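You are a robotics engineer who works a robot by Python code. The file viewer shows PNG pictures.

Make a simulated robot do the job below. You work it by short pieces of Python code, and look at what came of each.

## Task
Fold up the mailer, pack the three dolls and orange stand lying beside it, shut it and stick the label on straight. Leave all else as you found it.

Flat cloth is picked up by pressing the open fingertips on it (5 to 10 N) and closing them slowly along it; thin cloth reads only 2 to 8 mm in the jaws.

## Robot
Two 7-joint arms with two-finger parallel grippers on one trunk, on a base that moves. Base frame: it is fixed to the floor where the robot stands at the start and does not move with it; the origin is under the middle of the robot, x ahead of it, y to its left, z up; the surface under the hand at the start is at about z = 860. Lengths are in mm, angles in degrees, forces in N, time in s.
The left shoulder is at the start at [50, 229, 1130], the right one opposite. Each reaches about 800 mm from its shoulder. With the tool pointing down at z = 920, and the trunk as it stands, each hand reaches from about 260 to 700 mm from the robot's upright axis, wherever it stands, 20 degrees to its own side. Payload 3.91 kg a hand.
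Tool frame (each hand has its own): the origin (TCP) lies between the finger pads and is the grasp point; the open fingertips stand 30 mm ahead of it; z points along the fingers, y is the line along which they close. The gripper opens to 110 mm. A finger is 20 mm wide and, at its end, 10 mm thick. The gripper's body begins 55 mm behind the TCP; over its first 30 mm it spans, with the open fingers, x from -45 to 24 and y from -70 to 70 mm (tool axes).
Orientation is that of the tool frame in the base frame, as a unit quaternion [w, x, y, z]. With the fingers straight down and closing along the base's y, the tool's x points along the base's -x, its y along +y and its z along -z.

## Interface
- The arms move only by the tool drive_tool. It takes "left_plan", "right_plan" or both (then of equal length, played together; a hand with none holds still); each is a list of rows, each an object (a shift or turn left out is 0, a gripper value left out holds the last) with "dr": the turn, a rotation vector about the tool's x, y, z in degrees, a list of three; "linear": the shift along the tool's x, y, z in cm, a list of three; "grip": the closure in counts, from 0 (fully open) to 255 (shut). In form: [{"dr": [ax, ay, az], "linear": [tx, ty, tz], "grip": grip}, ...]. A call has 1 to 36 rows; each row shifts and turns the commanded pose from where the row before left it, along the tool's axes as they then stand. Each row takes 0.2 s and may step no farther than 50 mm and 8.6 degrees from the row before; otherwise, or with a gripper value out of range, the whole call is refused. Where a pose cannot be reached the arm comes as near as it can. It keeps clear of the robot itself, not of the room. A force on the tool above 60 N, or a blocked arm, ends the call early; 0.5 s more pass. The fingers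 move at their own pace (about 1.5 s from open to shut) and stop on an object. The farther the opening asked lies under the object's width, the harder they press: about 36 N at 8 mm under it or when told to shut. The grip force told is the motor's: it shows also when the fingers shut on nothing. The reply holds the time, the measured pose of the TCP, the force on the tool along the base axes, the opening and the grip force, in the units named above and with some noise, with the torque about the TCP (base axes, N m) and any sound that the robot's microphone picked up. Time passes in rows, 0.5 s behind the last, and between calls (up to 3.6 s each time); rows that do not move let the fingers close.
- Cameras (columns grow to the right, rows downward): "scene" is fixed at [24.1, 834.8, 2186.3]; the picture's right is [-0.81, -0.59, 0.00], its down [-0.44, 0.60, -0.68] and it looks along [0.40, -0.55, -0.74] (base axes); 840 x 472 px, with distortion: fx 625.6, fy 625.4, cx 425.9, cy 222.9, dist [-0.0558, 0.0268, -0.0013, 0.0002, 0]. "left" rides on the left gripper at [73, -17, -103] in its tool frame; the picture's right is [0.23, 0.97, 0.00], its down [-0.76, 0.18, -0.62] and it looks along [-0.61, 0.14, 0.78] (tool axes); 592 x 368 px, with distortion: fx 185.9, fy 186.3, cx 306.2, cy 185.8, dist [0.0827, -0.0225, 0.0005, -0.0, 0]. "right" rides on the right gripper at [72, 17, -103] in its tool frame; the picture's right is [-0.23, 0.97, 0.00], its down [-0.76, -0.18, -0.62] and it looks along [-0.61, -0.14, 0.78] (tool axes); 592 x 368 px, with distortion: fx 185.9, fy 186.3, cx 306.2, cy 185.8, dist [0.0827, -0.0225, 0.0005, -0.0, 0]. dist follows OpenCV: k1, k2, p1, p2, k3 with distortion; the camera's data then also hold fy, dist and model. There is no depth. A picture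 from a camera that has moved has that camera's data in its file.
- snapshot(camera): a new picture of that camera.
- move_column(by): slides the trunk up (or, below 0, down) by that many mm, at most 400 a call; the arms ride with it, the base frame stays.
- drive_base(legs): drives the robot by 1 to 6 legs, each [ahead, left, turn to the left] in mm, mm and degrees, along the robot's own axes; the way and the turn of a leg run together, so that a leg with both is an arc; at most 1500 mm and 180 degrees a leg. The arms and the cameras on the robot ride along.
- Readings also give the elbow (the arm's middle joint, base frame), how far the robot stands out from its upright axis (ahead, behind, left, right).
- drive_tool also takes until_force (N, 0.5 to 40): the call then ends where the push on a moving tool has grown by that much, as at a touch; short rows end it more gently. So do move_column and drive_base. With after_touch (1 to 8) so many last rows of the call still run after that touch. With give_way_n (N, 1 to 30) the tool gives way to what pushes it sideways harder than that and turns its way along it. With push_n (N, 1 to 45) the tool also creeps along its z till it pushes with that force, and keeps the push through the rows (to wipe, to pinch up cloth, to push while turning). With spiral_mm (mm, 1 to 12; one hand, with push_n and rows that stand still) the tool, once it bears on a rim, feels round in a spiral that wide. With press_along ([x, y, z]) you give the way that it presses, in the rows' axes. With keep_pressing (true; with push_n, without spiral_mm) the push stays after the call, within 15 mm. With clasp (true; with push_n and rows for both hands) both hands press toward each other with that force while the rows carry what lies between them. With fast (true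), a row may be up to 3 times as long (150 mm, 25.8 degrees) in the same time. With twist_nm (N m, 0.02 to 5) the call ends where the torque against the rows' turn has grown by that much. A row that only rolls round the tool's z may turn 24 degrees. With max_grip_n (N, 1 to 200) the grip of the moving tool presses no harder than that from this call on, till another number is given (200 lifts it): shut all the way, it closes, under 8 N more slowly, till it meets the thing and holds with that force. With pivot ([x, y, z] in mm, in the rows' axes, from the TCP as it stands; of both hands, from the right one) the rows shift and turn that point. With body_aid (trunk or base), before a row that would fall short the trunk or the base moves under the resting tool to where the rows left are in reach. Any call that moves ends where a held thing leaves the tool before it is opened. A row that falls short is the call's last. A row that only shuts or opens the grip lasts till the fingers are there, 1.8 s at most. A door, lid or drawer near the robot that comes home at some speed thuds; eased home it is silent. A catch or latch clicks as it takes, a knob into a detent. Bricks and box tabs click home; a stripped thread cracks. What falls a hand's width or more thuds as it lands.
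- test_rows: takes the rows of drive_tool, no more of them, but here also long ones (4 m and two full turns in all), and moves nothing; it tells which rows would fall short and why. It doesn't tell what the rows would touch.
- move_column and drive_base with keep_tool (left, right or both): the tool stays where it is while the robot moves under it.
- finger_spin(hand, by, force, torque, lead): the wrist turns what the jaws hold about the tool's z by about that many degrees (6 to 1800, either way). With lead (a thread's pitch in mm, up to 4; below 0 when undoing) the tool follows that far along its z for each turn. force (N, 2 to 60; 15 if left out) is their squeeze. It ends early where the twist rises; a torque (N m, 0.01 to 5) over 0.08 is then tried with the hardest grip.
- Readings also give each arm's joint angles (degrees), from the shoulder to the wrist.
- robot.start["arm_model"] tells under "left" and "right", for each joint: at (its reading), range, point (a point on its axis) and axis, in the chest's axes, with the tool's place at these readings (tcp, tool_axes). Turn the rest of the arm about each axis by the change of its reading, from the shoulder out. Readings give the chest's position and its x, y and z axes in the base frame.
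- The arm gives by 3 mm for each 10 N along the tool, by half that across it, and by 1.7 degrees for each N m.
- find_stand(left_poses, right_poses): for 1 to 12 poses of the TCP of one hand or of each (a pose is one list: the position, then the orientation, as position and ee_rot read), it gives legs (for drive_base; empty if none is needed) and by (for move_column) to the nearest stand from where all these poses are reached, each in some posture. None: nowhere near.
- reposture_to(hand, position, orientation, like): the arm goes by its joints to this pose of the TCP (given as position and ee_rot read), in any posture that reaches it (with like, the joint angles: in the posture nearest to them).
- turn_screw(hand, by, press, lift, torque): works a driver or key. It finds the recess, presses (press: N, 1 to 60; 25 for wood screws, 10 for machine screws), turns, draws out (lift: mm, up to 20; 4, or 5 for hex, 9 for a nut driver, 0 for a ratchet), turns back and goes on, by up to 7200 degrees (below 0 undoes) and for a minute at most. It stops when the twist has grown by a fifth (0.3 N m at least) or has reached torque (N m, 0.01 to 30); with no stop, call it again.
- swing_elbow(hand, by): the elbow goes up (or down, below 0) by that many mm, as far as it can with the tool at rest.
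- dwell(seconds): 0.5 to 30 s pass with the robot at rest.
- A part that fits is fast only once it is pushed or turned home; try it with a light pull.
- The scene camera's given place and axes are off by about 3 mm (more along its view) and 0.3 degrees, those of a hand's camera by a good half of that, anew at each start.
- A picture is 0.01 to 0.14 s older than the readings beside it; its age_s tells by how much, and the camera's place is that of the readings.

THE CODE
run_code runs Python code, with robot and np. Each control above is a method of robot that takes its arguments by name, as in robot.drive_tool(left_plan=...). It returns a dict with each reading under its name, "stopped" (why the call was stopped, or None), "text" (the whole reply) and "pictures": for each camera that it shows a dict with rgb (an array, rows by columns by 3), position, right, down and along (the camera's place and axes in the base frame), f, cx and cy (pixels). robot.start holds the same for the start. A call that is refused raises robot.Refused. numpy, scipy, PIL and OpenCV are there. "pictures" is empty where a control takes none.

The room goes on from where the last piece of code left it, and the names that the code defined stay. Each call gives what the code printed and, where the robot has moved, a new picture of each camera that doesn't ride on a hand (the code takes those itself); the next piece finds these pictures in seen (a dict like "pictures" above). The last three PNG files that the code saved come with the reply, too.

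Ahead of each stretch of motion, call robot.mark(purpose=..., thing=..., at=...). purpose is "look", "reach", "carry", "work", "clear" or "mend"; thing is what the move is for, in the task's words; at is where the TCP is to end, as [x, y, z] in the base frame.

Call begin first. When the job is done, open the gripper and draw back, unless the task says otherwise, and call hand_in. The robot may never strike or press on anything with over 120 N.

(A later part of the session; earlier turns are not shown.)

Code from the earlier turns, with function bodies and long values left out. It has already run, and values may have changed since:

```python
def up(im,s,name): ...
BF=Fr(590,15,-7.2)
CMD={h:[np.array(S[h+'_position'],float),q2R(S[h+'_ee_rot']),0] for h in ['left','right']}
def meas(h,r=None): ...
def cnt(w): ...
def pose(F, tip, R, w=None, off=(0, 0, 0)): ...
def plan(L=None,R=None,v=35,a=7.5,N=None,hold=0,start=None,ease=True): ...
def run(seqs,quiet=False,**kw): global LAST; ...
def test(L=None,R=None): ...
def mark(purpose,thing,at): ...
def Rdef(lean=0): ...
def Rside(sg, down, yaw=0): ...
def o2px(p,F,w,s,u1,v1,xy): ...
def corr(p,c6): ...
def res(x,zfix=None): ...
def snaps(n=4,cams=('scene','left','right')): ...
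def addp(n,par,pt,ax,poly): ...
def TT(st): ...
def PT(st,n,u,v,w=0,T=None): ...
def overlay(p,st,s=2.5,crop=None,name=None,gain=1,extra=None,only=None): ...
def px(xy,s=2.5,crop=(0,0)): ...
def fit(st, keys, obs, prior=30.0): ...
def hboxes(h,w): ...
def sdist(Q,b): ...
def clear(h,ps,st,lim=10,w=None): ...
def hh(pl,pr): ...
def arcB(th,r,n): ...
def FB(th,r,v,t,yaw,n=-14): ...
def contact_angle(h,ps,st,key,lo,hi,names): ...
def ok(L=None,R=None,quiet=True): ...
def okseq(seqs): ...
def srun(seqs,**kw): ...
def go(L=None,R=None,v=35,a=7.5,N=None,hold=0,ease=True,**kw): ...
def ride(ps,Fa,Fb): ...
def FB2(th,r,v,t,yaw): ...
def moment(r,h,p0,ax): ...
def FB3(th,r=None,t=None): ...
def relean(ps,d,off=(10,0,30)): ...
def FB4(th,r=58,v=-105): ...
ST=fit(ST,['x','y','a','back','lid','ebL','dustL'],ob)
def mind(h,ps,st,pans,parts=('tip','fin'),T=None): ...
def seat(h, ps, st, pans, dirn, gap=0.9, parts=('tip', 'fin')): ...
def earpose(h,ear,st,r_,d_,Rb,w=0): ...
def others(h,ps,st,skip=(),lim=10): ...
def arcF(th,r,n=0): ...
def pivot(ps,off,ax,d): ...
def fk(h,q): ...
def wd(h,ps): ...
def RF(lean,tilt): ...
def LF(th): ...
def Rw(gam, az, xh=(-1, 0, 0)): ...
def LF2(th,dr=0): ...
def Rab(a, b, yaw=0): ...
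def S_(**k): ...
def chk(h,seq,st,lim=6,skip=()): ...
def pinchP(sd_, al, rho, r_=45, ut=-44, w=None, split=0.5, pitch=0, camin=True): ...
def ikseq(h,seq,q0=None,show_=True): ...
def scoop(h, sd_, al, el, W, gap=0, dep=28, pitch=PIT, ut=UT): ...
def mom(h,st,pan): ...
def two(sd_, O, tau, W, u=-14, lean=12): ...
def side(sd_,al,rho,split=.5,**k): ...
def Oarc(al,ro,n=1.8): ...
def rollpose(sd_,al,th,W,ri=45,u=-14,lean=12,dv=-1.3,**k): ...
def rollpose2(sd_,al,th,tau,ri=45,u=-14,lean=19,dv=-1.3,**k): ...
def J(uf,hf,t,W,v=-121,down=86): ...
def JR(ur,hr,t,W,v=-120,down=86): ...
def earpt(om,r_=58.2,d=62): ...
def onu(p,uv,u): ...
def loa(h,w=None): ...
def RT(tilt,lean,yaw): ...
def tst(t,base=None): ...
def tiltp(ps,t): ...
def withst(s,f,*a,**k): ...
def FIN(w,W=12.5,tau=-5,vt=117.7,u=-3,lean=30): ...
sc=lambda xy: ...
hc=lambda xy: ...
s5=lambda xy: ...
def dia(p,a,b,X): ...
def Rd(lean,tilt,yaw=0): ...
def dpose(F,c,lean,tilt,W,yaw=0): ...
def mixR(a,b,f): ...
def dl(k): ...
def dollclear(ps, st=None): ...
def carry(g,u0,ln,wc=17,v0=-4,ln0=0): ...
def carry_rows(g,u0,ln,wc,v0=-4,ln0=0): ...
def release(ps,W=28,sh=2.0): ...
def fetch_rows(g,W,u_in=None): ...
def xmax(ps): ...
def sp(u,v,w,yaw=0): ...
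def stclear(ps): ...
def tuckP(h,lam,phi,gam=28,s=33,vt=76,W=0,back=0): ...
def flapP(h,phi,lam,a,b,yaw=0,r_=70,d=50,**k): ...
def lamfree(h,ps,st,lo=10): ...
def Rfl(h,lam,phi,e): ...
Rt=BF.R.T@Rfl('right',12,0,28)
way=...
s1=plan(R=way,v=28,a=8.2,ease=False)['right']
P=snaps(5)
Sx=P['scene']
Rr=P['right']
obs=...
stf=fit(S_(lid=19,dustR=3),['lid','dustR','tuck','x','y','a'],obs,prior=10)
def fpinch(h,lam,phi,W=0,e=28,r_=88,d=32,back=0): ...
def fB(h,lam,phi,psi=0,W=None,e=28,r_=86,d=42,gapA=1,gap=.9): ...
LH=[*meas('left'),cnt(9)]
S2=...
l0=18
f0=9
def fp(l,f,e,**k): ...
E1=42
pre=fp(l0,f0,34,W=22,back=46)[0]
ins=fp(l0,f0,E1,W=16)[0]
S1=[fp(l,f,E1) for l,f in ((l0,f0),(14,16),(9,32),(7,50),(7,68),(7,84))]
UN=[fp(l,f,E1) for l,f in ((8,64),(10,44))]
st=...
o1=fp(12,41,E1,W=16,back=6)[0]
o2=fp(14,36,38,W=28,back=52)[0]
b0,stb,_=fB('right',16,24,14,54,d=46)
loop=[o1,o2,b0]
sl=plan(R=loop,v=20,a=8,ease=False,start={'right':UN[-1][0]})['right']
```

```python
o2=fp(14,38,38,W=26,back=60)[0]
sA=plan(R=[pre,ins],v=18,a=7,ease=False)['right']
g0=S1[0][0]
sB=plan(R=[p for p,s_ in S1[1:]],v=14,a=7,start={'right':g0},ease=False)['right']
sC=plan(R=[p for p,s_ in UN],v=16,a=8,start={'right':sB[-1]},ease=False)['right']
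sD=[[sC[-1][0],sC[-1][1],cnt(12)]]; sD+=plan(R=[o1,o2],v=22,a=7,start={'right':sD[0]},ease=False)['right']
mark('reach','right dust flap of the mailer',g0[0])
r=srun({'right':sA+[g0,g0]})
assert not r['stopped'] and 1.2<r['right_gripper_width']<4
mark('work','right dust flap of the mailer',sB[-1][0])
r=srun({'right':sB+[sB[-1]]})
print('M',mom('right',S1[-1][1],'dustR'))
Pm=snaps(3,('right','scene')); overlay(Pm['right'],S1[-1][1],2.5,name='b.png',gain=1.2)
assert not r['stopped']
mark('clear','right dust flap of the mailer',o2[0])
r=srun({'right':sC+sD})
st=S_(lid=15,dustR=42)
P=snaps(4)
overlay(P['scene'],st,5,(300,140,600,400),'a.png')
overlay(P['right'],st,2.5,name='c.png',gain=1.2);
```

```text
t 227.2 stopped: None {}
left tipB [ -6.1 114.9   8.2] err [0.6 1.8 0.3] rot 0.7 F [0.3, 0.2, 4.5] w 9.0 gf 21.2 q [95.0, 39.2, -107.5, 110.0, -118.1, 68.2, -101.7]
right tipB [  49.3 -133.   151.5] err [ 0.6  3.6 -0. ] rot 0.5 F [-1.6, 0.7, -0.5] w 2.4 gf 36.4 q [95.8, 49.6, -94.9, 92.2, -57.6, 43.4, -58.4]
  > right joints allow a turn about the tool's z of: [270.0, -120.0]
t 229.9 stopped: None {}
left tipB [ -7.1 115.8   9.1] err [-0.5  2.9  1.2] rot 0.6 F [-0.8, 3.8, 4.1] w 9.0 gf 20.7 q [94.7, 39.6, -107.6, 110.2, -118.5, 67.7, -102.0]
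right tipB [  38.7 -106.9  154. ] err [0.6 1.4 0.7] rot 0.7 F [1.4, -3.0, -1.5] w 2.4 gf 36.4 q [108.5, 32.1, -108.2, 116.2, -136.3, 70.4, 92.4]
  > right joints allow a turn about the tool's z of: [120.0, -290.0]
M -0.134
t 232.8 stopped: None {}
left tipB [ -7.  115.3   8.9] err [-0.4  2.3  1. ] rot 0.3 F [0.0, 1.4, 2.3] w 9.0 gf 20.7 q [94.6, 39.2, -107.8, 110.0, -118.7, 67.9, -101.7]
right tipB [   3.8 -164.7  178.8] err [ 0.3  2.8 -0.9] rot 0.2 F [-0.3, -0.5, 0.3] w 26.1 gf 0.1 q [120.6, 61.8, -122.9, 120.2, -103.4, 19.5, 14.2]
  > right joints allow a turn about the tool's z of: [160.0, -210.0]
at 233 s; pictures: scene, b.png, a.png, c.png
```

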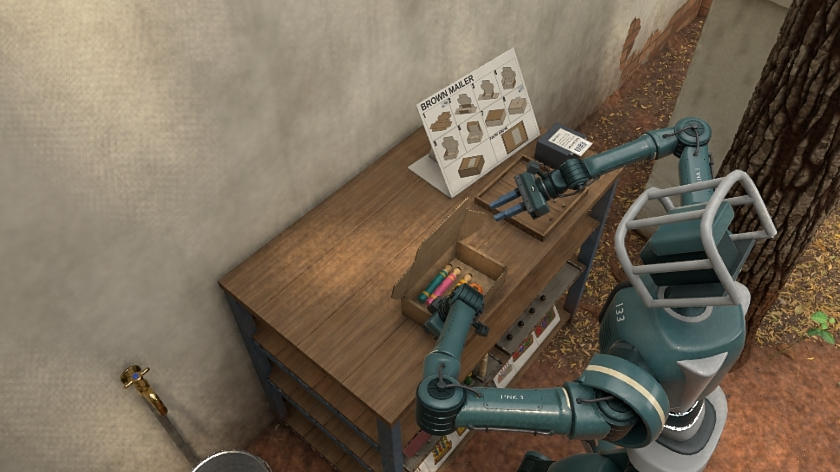

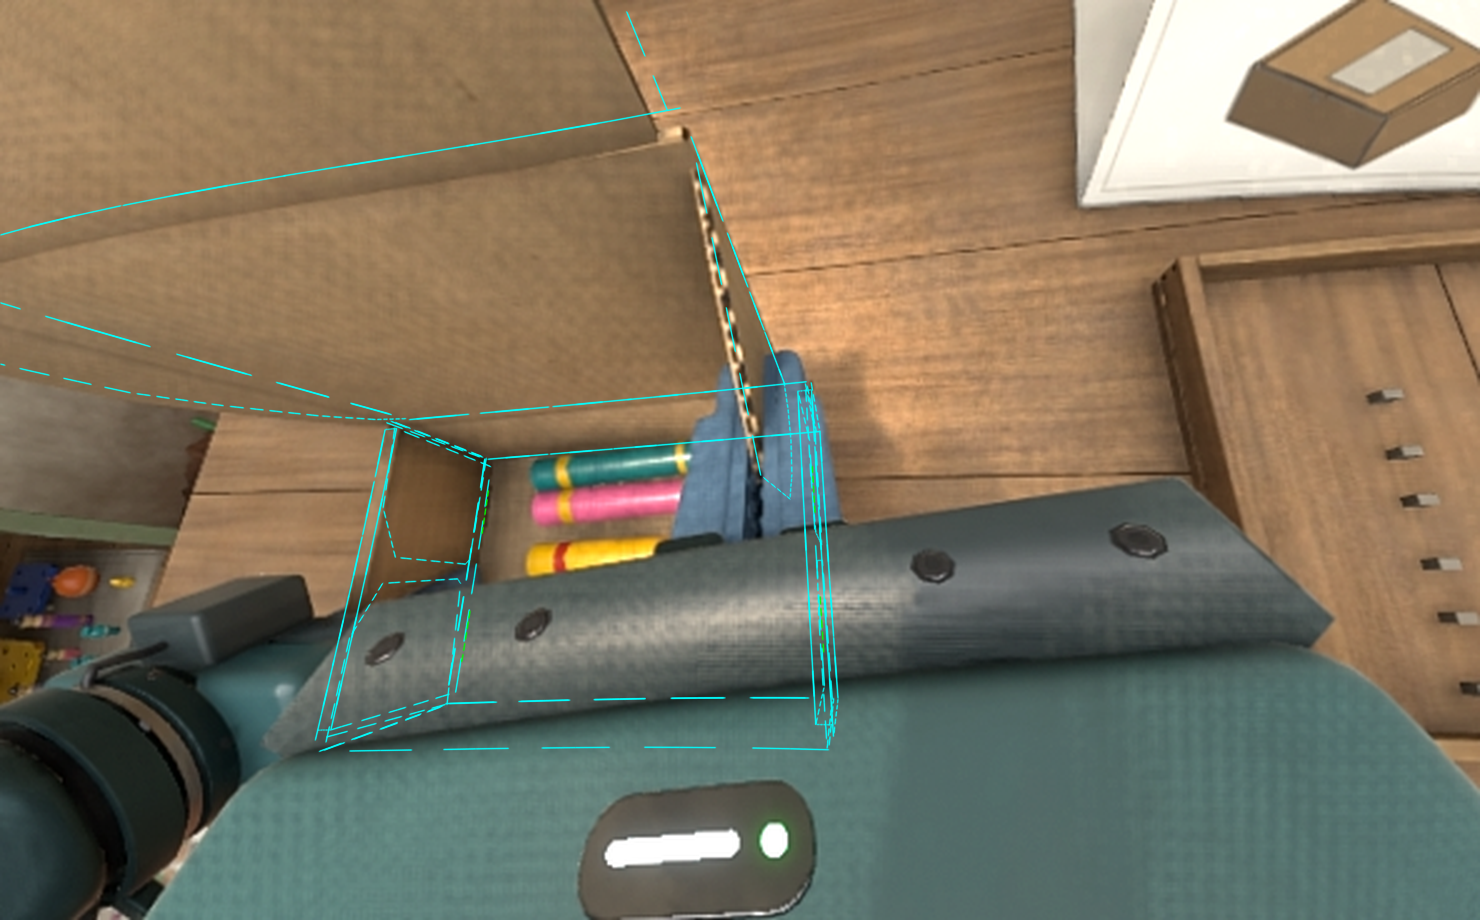

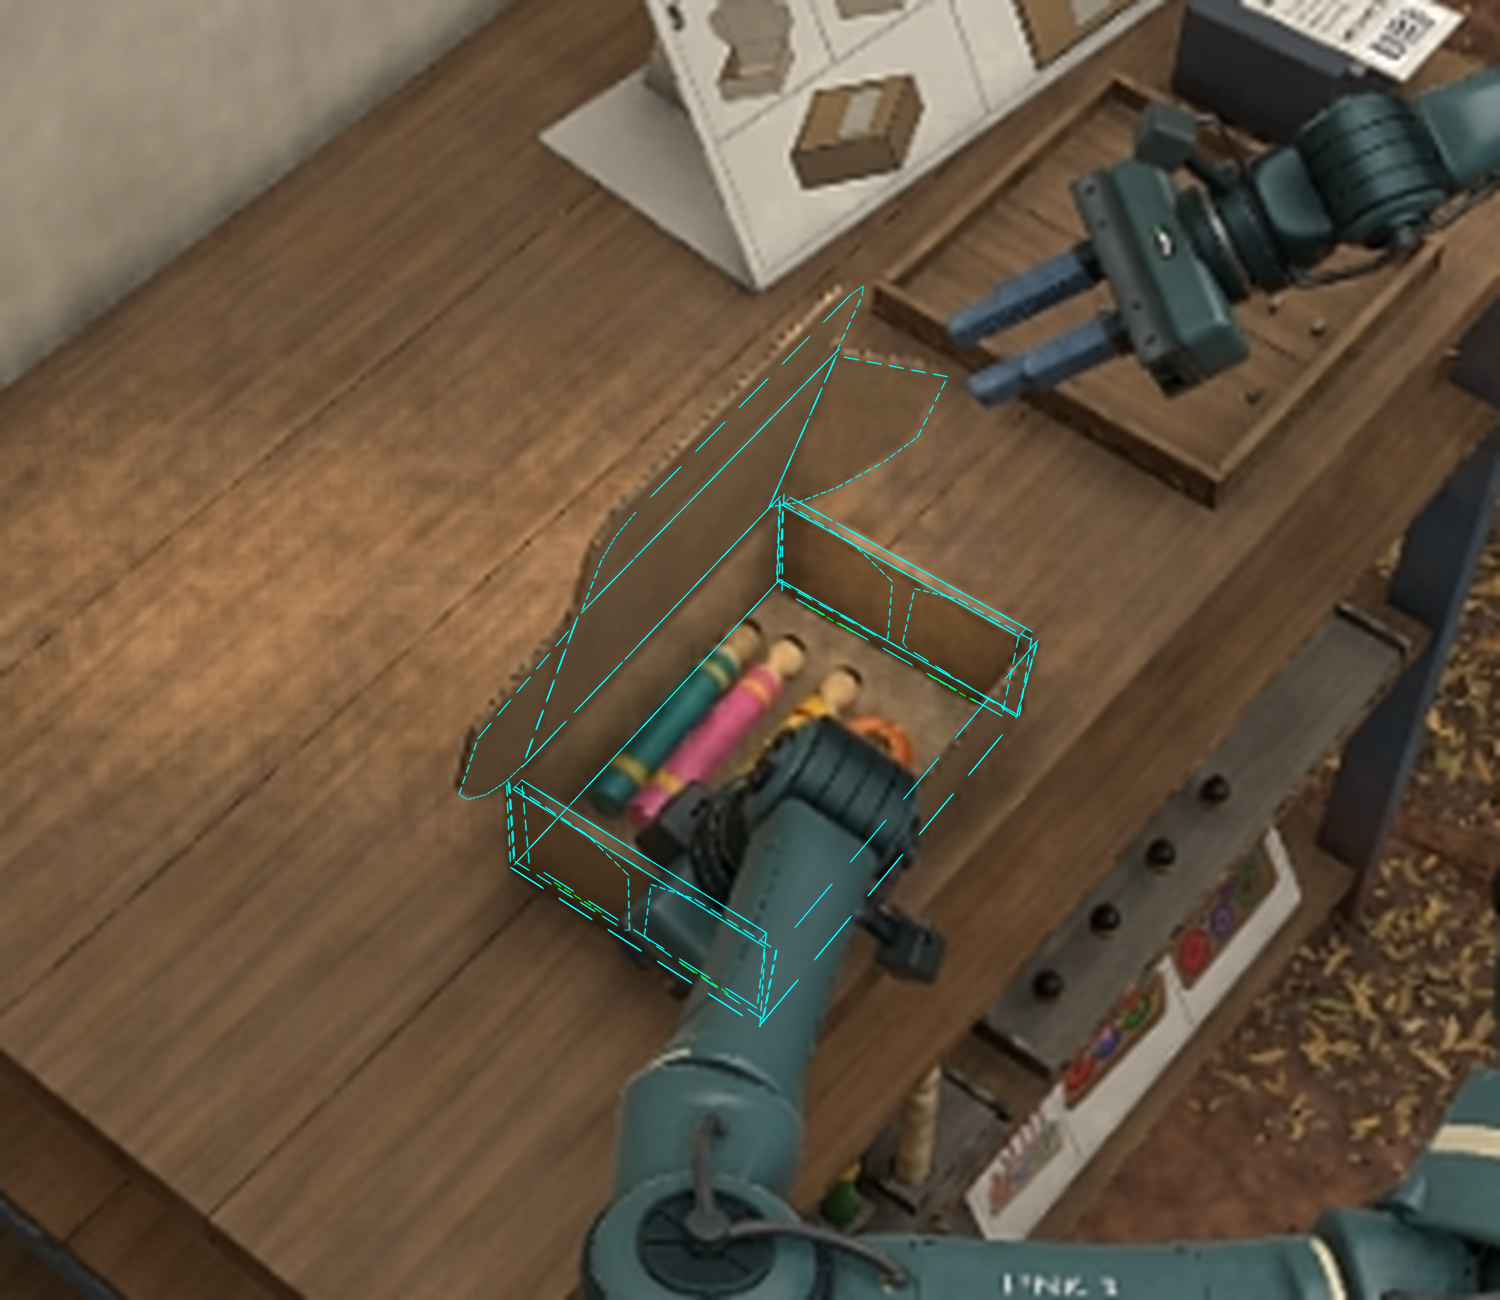

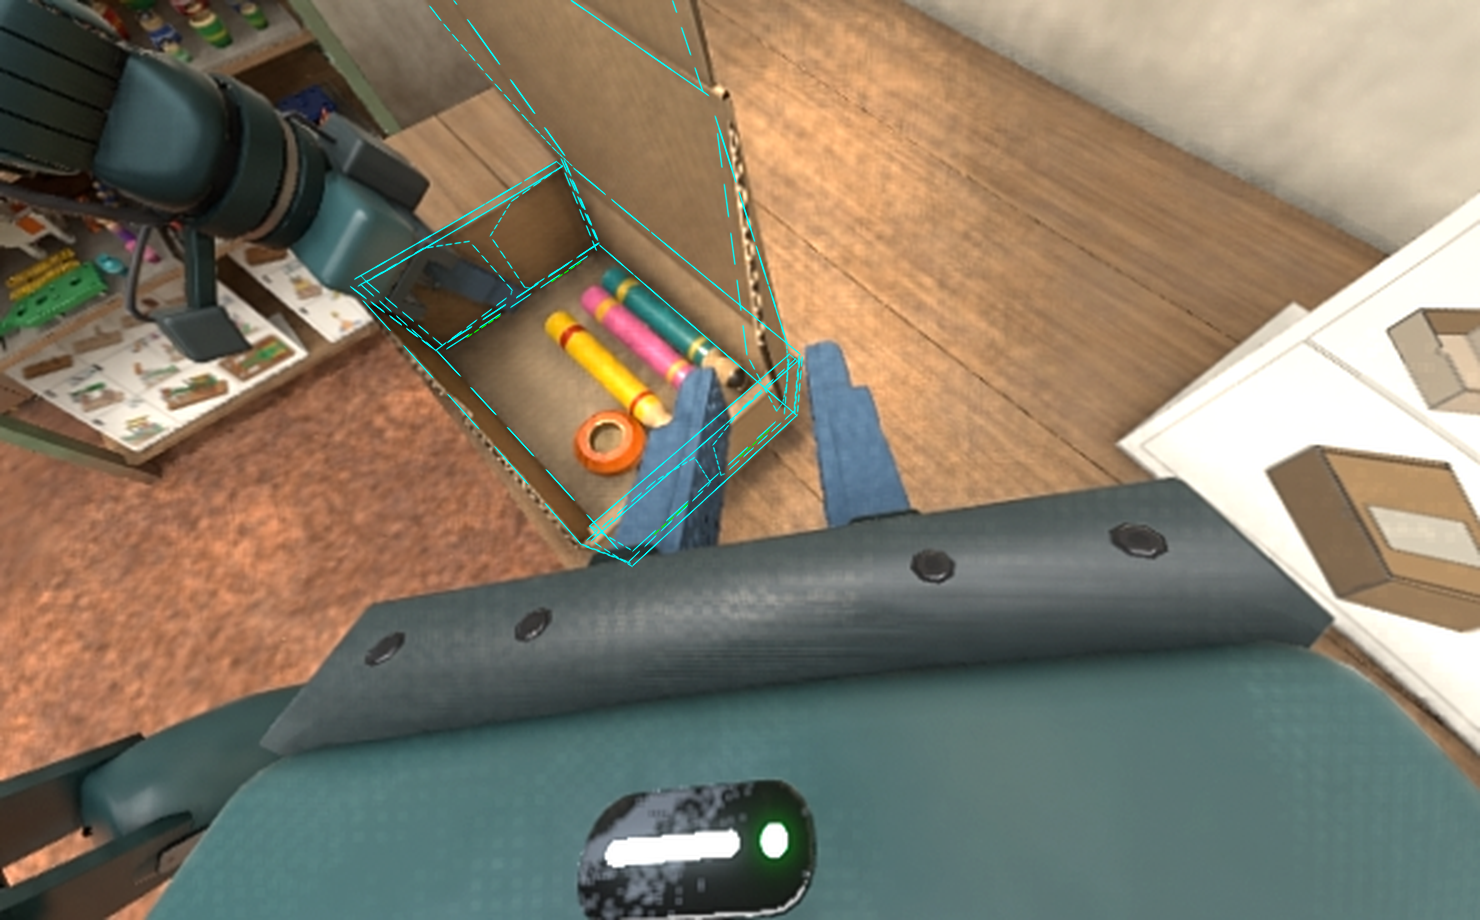

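```python
ST.update(lid=13,dustR=40)
S2=[fB('right',l,f,psi,W) for l,f,psi,W in ((13,40,12,54),(14,57,6,54),(14,74,2,53),(13,90,0,52),(12,106,0,None),(11,122,0,None),(10,138,0,None),(9,153,0,None),(8,167,0,None))]
b1=fB('right',13,27,16,54,d=48)[0]
Rw_=Rfl('right',13,26,33); nl=TT(ST)['lid'][0][:,2]; sg=np.sign(Rw_[:,1]@nl)
tipB=PT(ST,'dustR',148+108,-105-79,-10); b0=[tipB-30*Rw_[:,2]-sg*Rw_[:,1]*22,Rw_,cnt(44)]
sl=plan(R=[b0,b1,S2[0][0]],v=22,a=7.5,ease=False)['right']
for p in sl: print(BF.B(p[0]+30*p[1][:,2]).round(),p[2],clear('right',p,ST,12)[:1])
Rw_=S2[-1][0][1]; st=S_(lid=8); tipE=PT(st,'lid',148+86,-105+44,1.6); SQ=[tipE-30*Rw_[:,2],Rw_,255]
off=np.array([0,-2,0.])
sq=plan(R=[x[0] for x in S2[1:]]+[SQ],v=10,a=6,ease=False,start={'right':S2[0][0]})['right']
seq=[[p[0]+off,p[1],p[2]] for p in sl+sq+[SQ,SQ]]
print([p[2] for p in seq])
mark('work','right dust flap of the mailer',SQ[0])
r=srun({'right':seq})
st=S_(lid=8,dustR=177)
P=snaps(4)
overlay(P['scene'],st,5,(300,140,600,400),'a.png')
overlay(P['right'],st,2.5,name='c.png',gain=1.2);
```

```text
[  19. -175.  176.] 173 [(9.6, 'tip-', 'dustR', (269, -170))]
[  35. -181.  173.] 152 [(9.8, 'tip-', 'dustR', (263, -170))]
[  51. -172.  168.] 143 [(3.8, 'tip-', 'dustR', (254, -166))]
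[  68. -164.  162.] 134 [(8.5, 'tip-', 'dustR', (246, -154))]
[  69. -150.  159.] 130 [(1.1, 'tip-', 'dustR', (242, -150))]
[173, 152, 143, 134, 130, 130, 131, 132, 133, 141, 154, 161, 174, 194, 221, 255, 255, 255]
t 236.7 stopped: None {}
left tipB [ -6.8 117.    7.6] err [-0.1  3.9 -0.3] rot 0.9 F [1.4, 5.7, 1.0] w 9.1 gf 21.2 q [95.1, 39.6, -107.4, 110.0, -117.9, 68.1, -101.9]
right tipB [ 64.3 -62.5 158.8] err [-1.4  0.6  1. ] rot 1.2 F [-1.9, -6.4, 2.4] w 7.8 gf 35.7 q [90.5, 34.0, -91.5, 69.5, -33.0, 56.0, -78.3]
  > right joints allow a turn about the tool's z of: [280.0, -100.0]
at 237 s; pictures: scene, a.png, c.png
```

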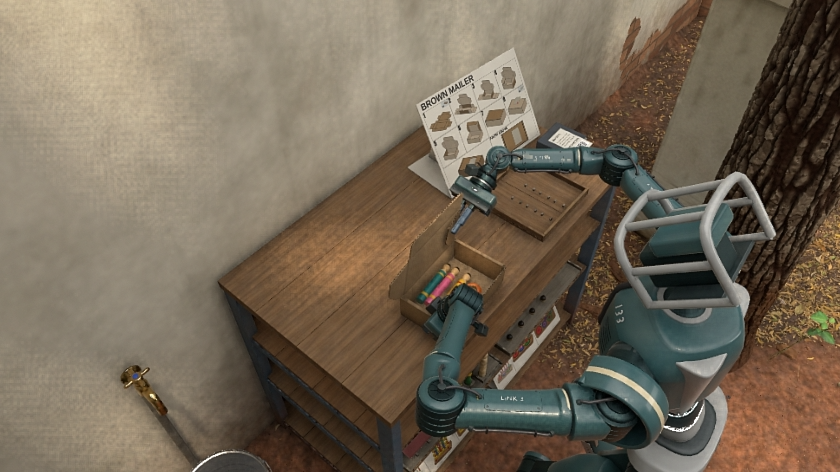

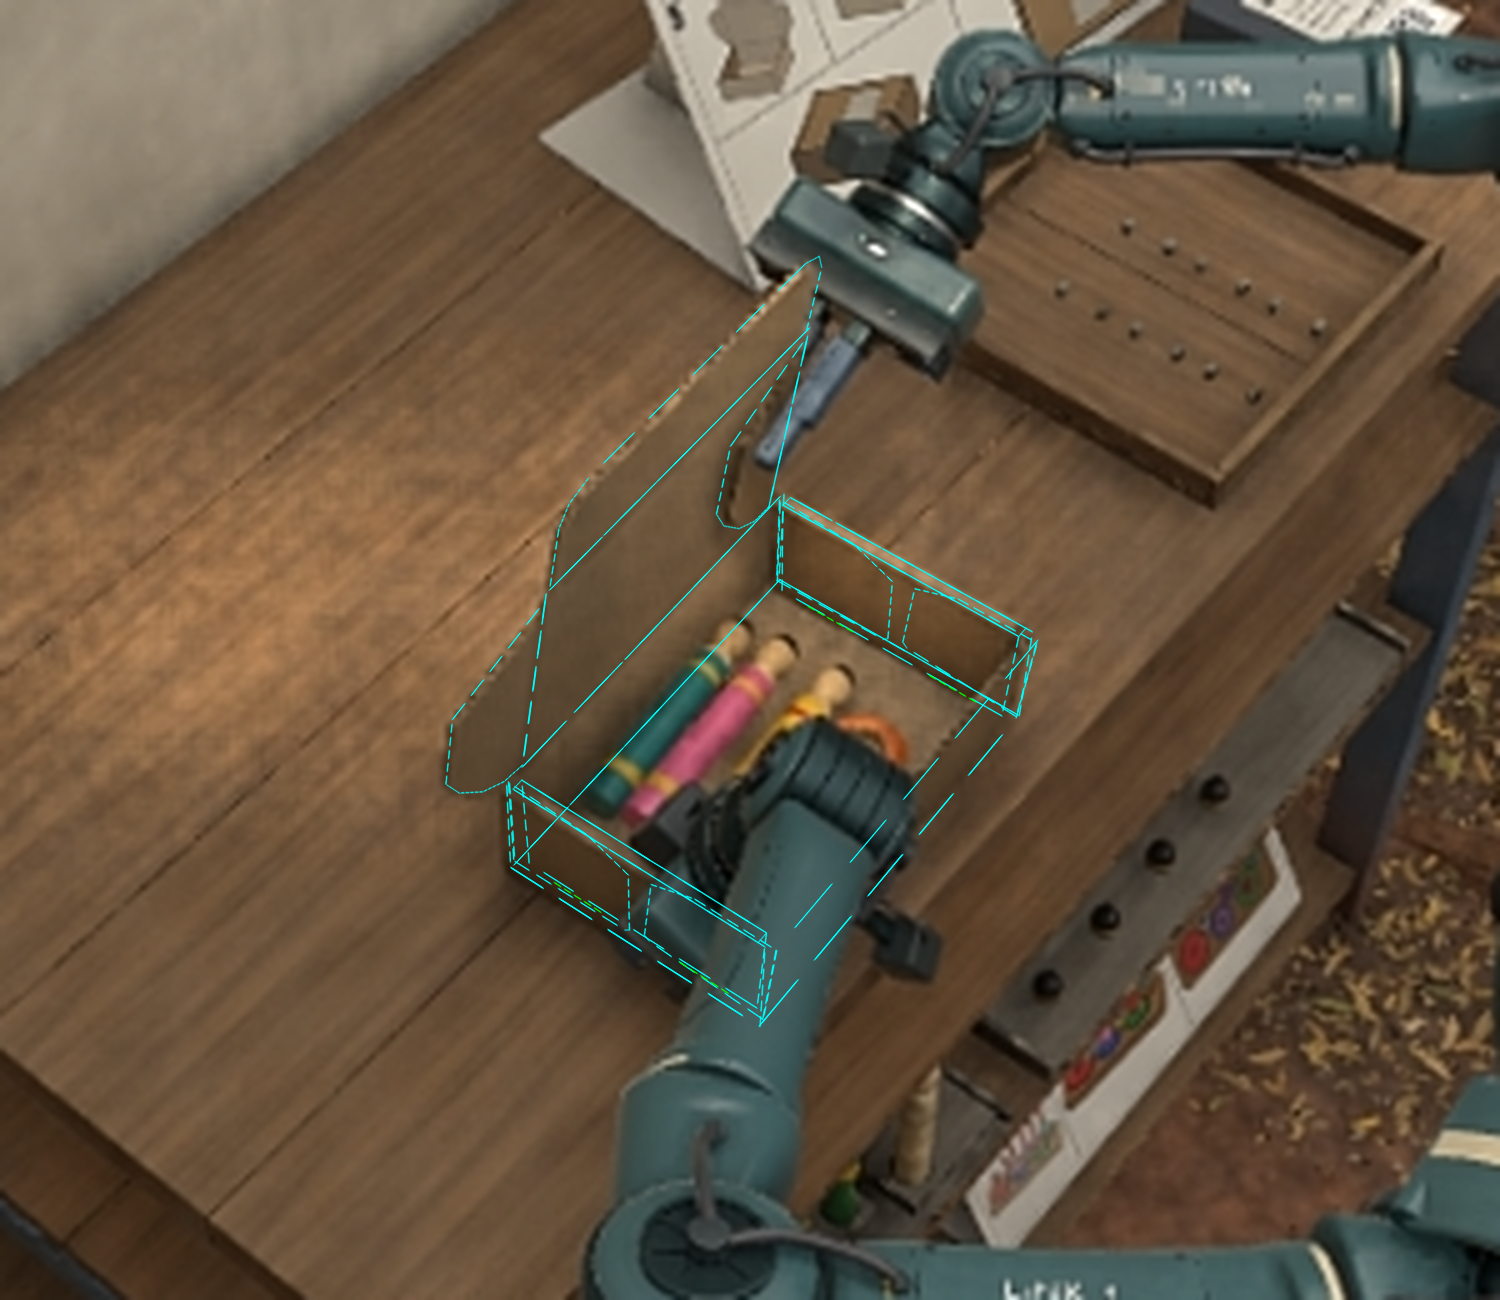

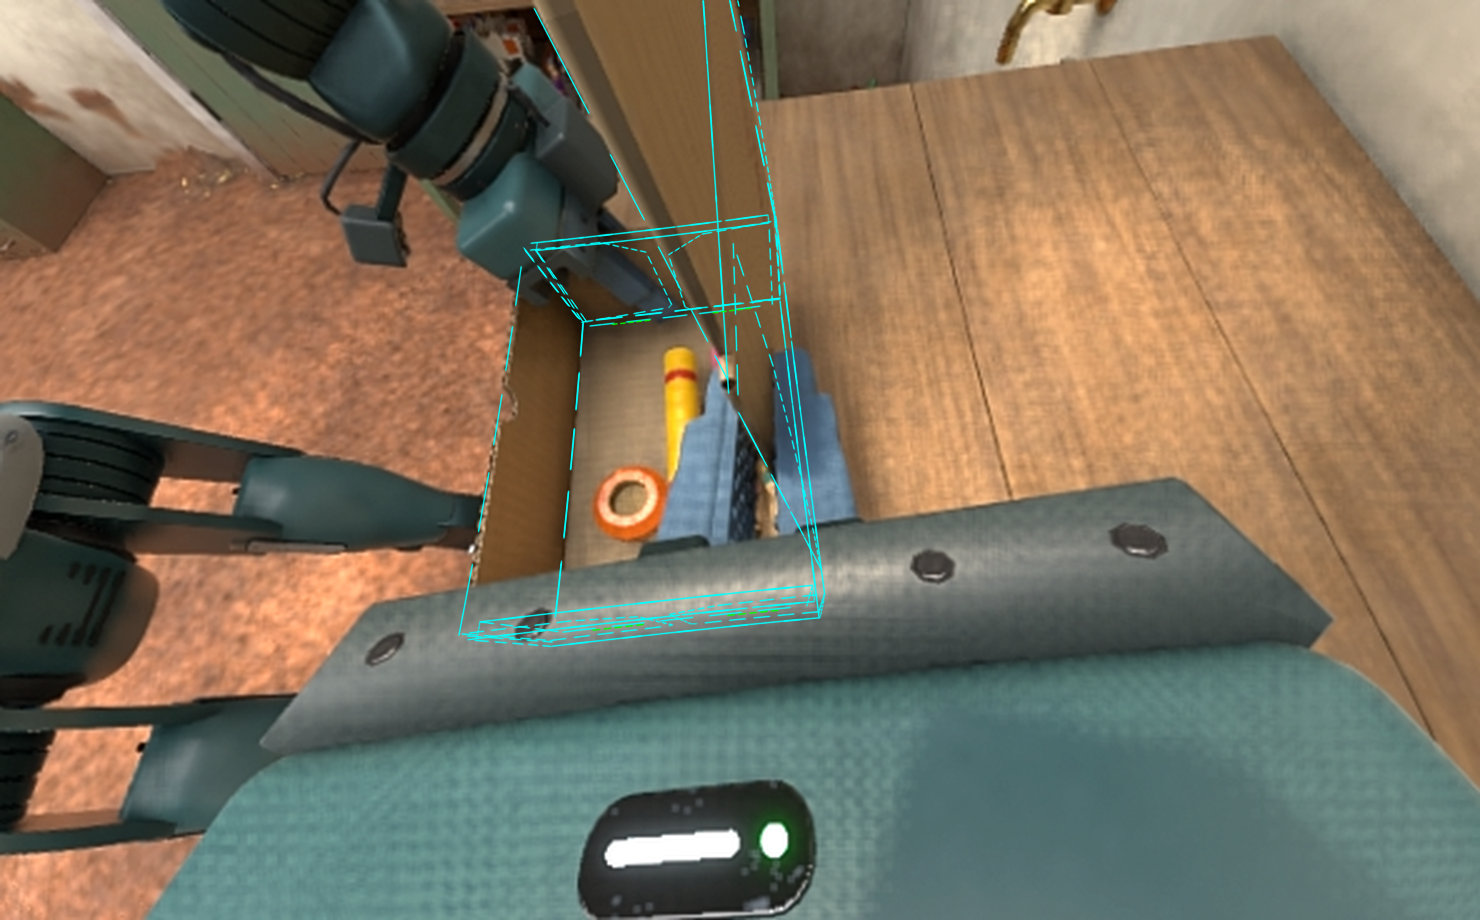

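```python
ST.update(lid=8,dustR=172)
RH=[*meas('right'),cnt(8)]
def fpl(l,f,e,**k): return fpinch('left',l,f,e=e,r_=84,**k)
preL=fpl(8,0,38,W=22,back=66)[0]
c=CMD['left']
o=[c[0]+BF.R@np.array([0,3,0.]),c[1],cnt(22)]
way=[[o[0]+BF.R@np.array([-10,0,40]),c[1],cnt(26)],[o[0]+BF.R@np.array([-18,16,86]),mixR(c[1],preL[1],.1),cnt(26)],[BF.W((-22,190,165)),mixR(c[1],preL[1],.55),cnt(22)],preL]
s1=[o,o]+plan(L=way,v=36,a=8.3,ease=False,start={'left':o})['left']
print(len(s1),[(i,clear('left',p,ST,14)[:1]) for i,p in enumerate(s1) if clear('left',p,ST,14)],min(hh(p,RH)[0] for p in s1),okseq({'left':s1}))
S1L=[fpl(8,f,42) for f in (0,16,32,50,68,84)]
_=ikseq('left',s1[3::3]+[preL]+[p for p,s_ in S1L])
mark('reach','left dust flap of the mailer',S1L[0][0][0])
r=srun({'left':s1},max_grip_n=200)
P=snaps(4)
overlay(P['scene'],ST,5,(300,140,600,400),'a.png')
overlay(P['left'],ST,2.5,name='b.png',gain=1.2);
```

```text
17 [(0, [(-0.4, 'body', 'rimL', (-65, 196))]), (1, [(-0.4, 'body', 'rimL', (-65, 196))]), (2, [(7.1, 'tip-', 'inL', (-25, 228))]), (3, [(-0.5, 'tip-', 'inL', (-27, 196))]), (14, [(13.4, 'tip-', 'dustL', (265, 170))]), (15, [(10.0, 'tip-', 'dustL', (269, 170))])] (136.3, 'body', 'tip-') True
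[ 102.   44. -102.  113. -106.   74. -104.] 0.0 [ 283.  429. 1171.]
[ 105.   49.  -99.  105.  -85.   74. -103.] 0.0 [ 260.  451. 1180.]
[ 105.   53.  -98.   95.  -68.   75. -100.] 0.0 [ 245.  465. 1178.]
[104.  51. -99.  80. -52.  77. -96.] 0.0 [ 253.  459. 1176.]
[103.  47. -99.  64. -37.  78. -88.] 0.0 [ 270.  443. 1173.]
[102.  46. -99.  59. -32.  79. -85.] 0.0 [ 275.  438. 1172.]
[ 100.   42. -101.   65.  -37.   69.  -81.] 0.0 [ 289.  424. 1165.]
[ 101.   52. -101.   84.  -46.   52.  -60.] 0.0 [ 254.  460. 1162.]
[ 102.   58. -101.   99.  -67.   38.  -30.] 0.0 [ 230.  480. 1160.]
[ 102.   59. -101.  111. -105.   36.   20.] 0.0 [ 223.  484. 1159.]
[ 101.   54. -100.  119. -131.   51.   59.] 0.0 [ 243.  469. 1162.]
[ 101.   46. -100.  121. -139.   68.   81.] 0.0 [ 276.  438. 1168.]
t 240.6 stopped: None {}
left tipB [ 65.5 191.4 196.3] err [ 2.5  2.4 -0.2] rot 0.1 F [0.3, 0.0, -0.2] w 22.5 gf 0.1 q [94.9, 46.0, -86.2, 58.3, -41.0, 81.6, -81.7]
right tipB [ 65.3 -60.  157.5] err [-0.8  3.1 -0.4] rot 0.4 F [0.0, 0.2, -1.1] w 7.3 gf 35.8 q [90.1, 34.1, -91.7, 70.3, -33.3, 54.1, -78.0]
  > left joints allow a turn about the tool's z of: [90.0, -270.0]
at 241 s; pictures: scene, a.png, b.png
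```

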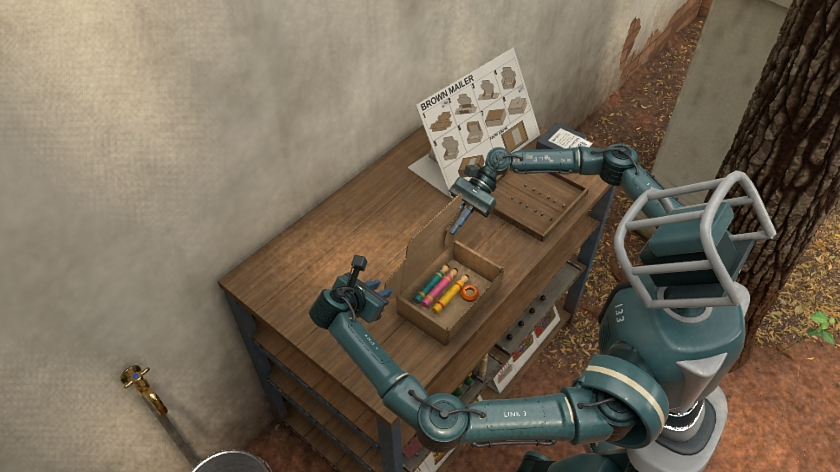

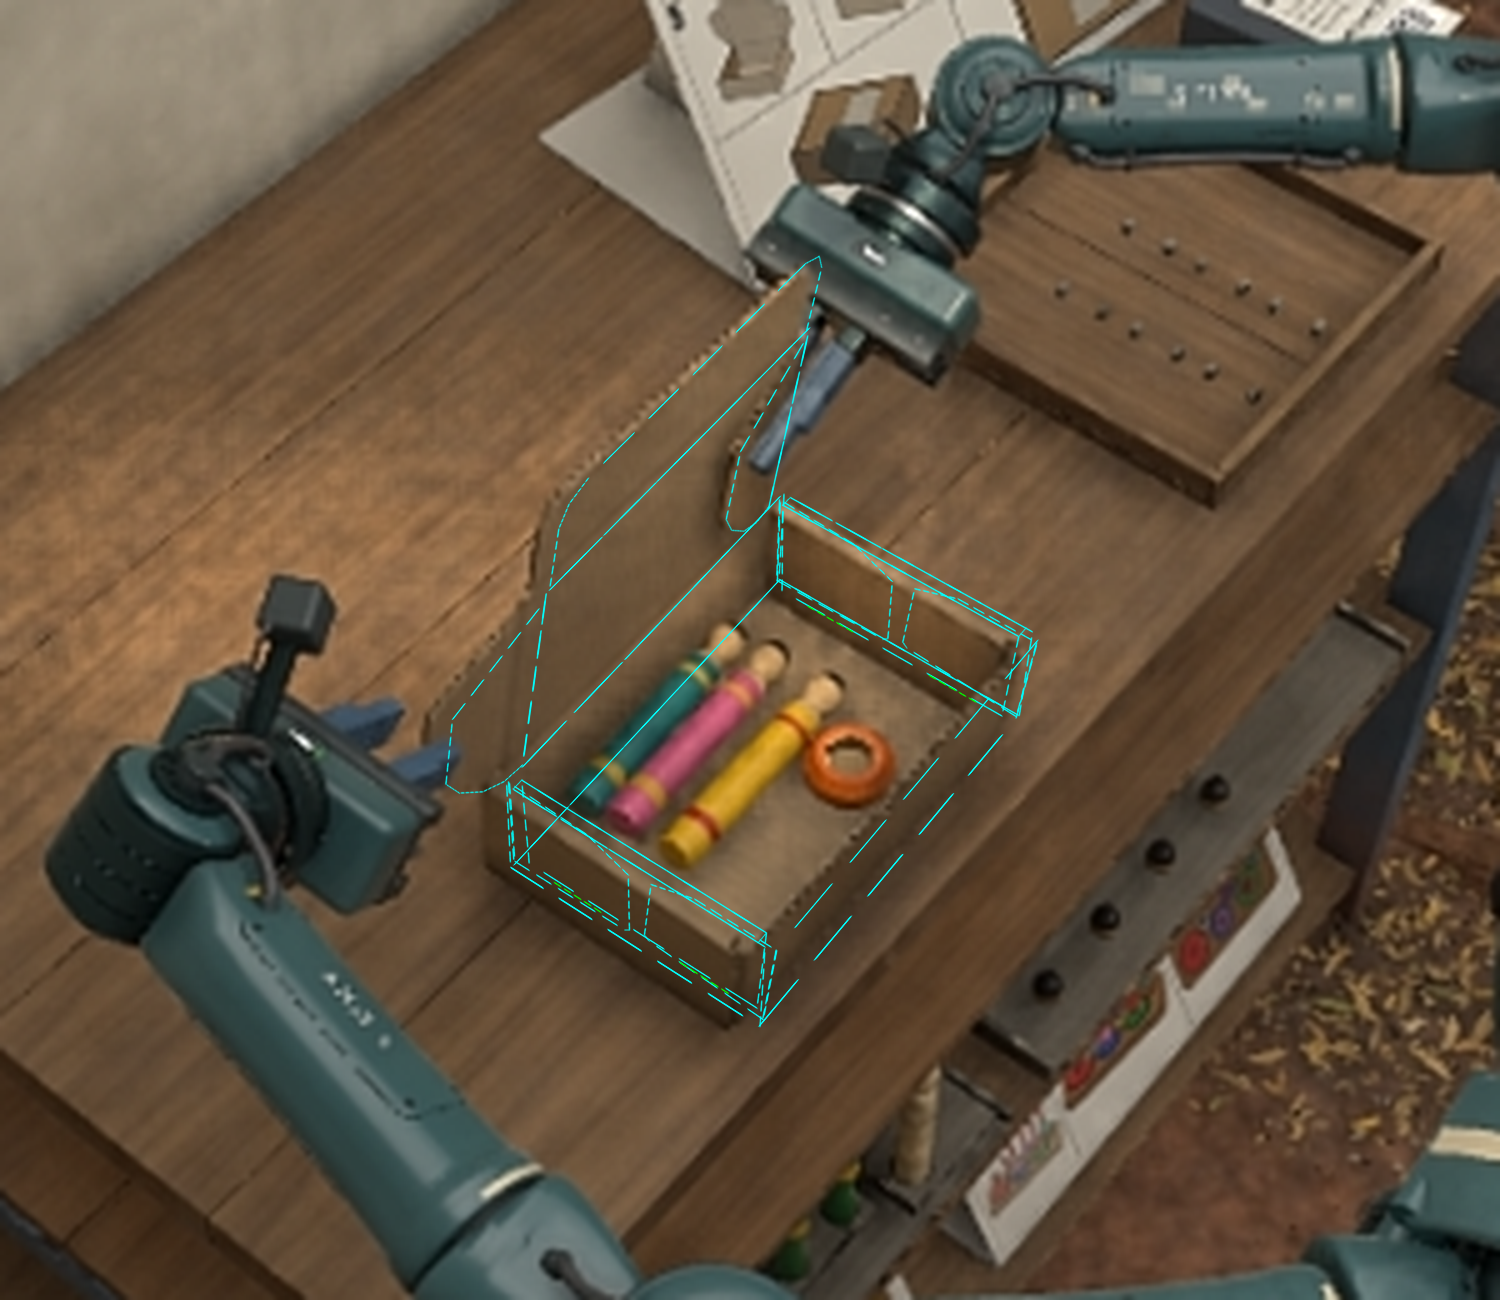

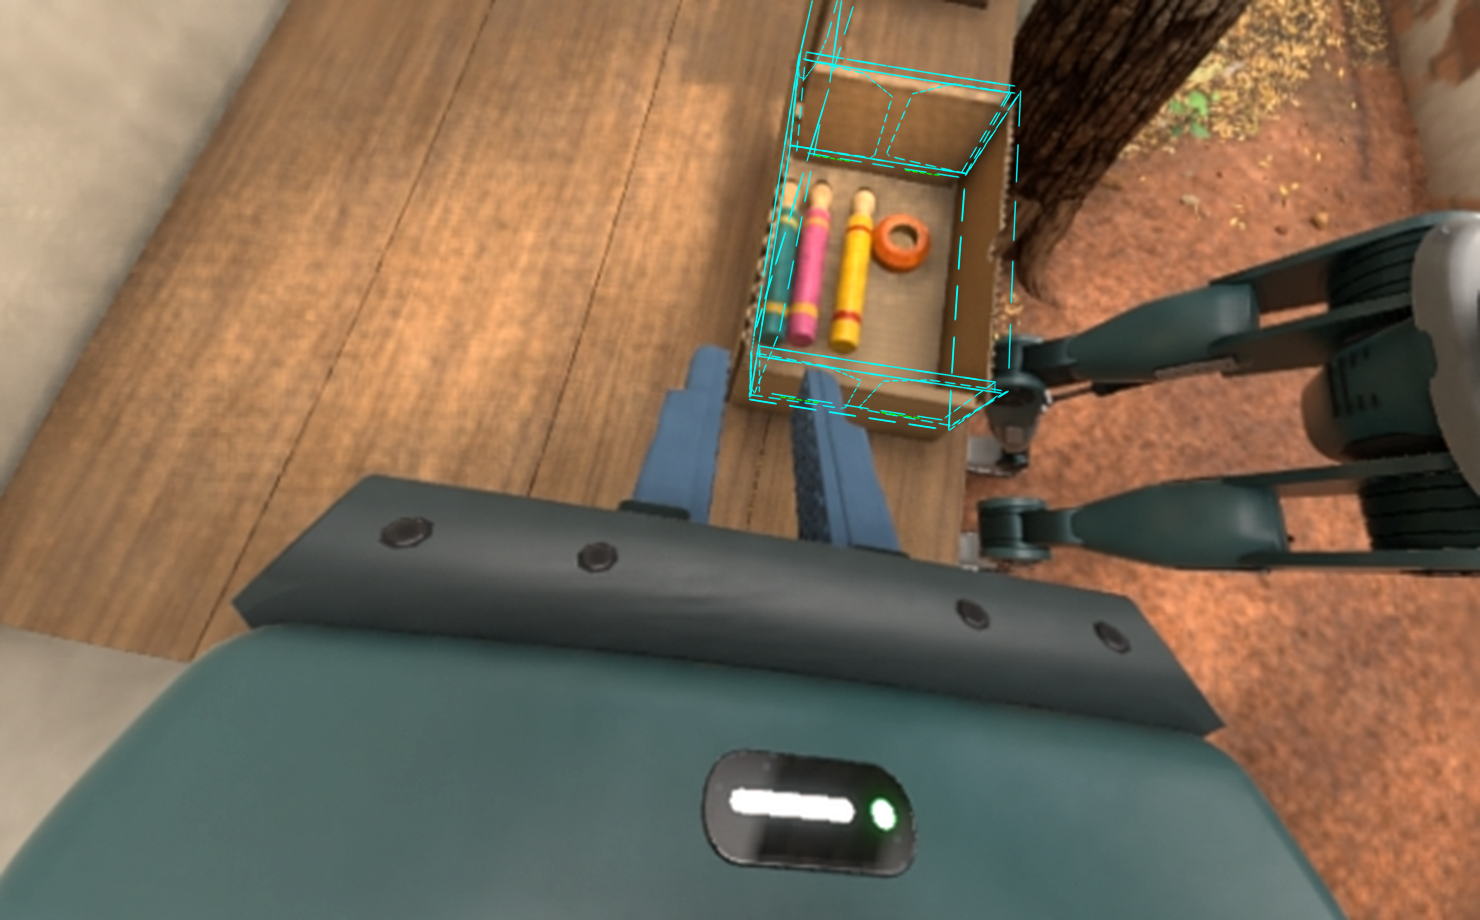

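```python
Sx=P['scene']; L=P['left']
obs=[(Sx,'base',-77,118.3,s5((730,1023))),(Sx,'base',77,118.3,s5((488,862))),(Sx,'outL',-77.5,189.5,s5((738,948))),(Sx,'outR',-77.5,-189.5,s5((1014,640))),(Sx,'dustL',269,170,s5((426,716))),
(L,'base',77,118.3,px((729,401))),(L,'base',-77,118.3,px((939,436))),(L,'outR',-77.5,-189.5,px((1006,96))),(L,'outL',-77.5,189.5,px((980,402)))]
stf=fit(ST,['lid','x','y','a','roll'],obs,prior=15)
overlay(Sx,stf,5,(300,140,600,400),'a.png')
overlay(L,stf,6,(260,0,440,200),'b.png',gain=1.3,only=('base','front','back','lid','dustL','outL','outR','tuck'))
up(L['rgb'][0:200,260:440],6,'c.png')
```

```text
{'lid': 9.1, 'x': 529.2, 'y': 35.8, 'a': -2.2, 'roll': 0.1} res [-0.1  0.4 -0.1 -0.1 -0.7 -0.5  0.1 -0.6  0.3 -0.5  1.8  0.3 -2.6  0.7  0.1 -0.7  0.6  0.1]
at 241 s; pictures: a.png, b.png, c.png
```

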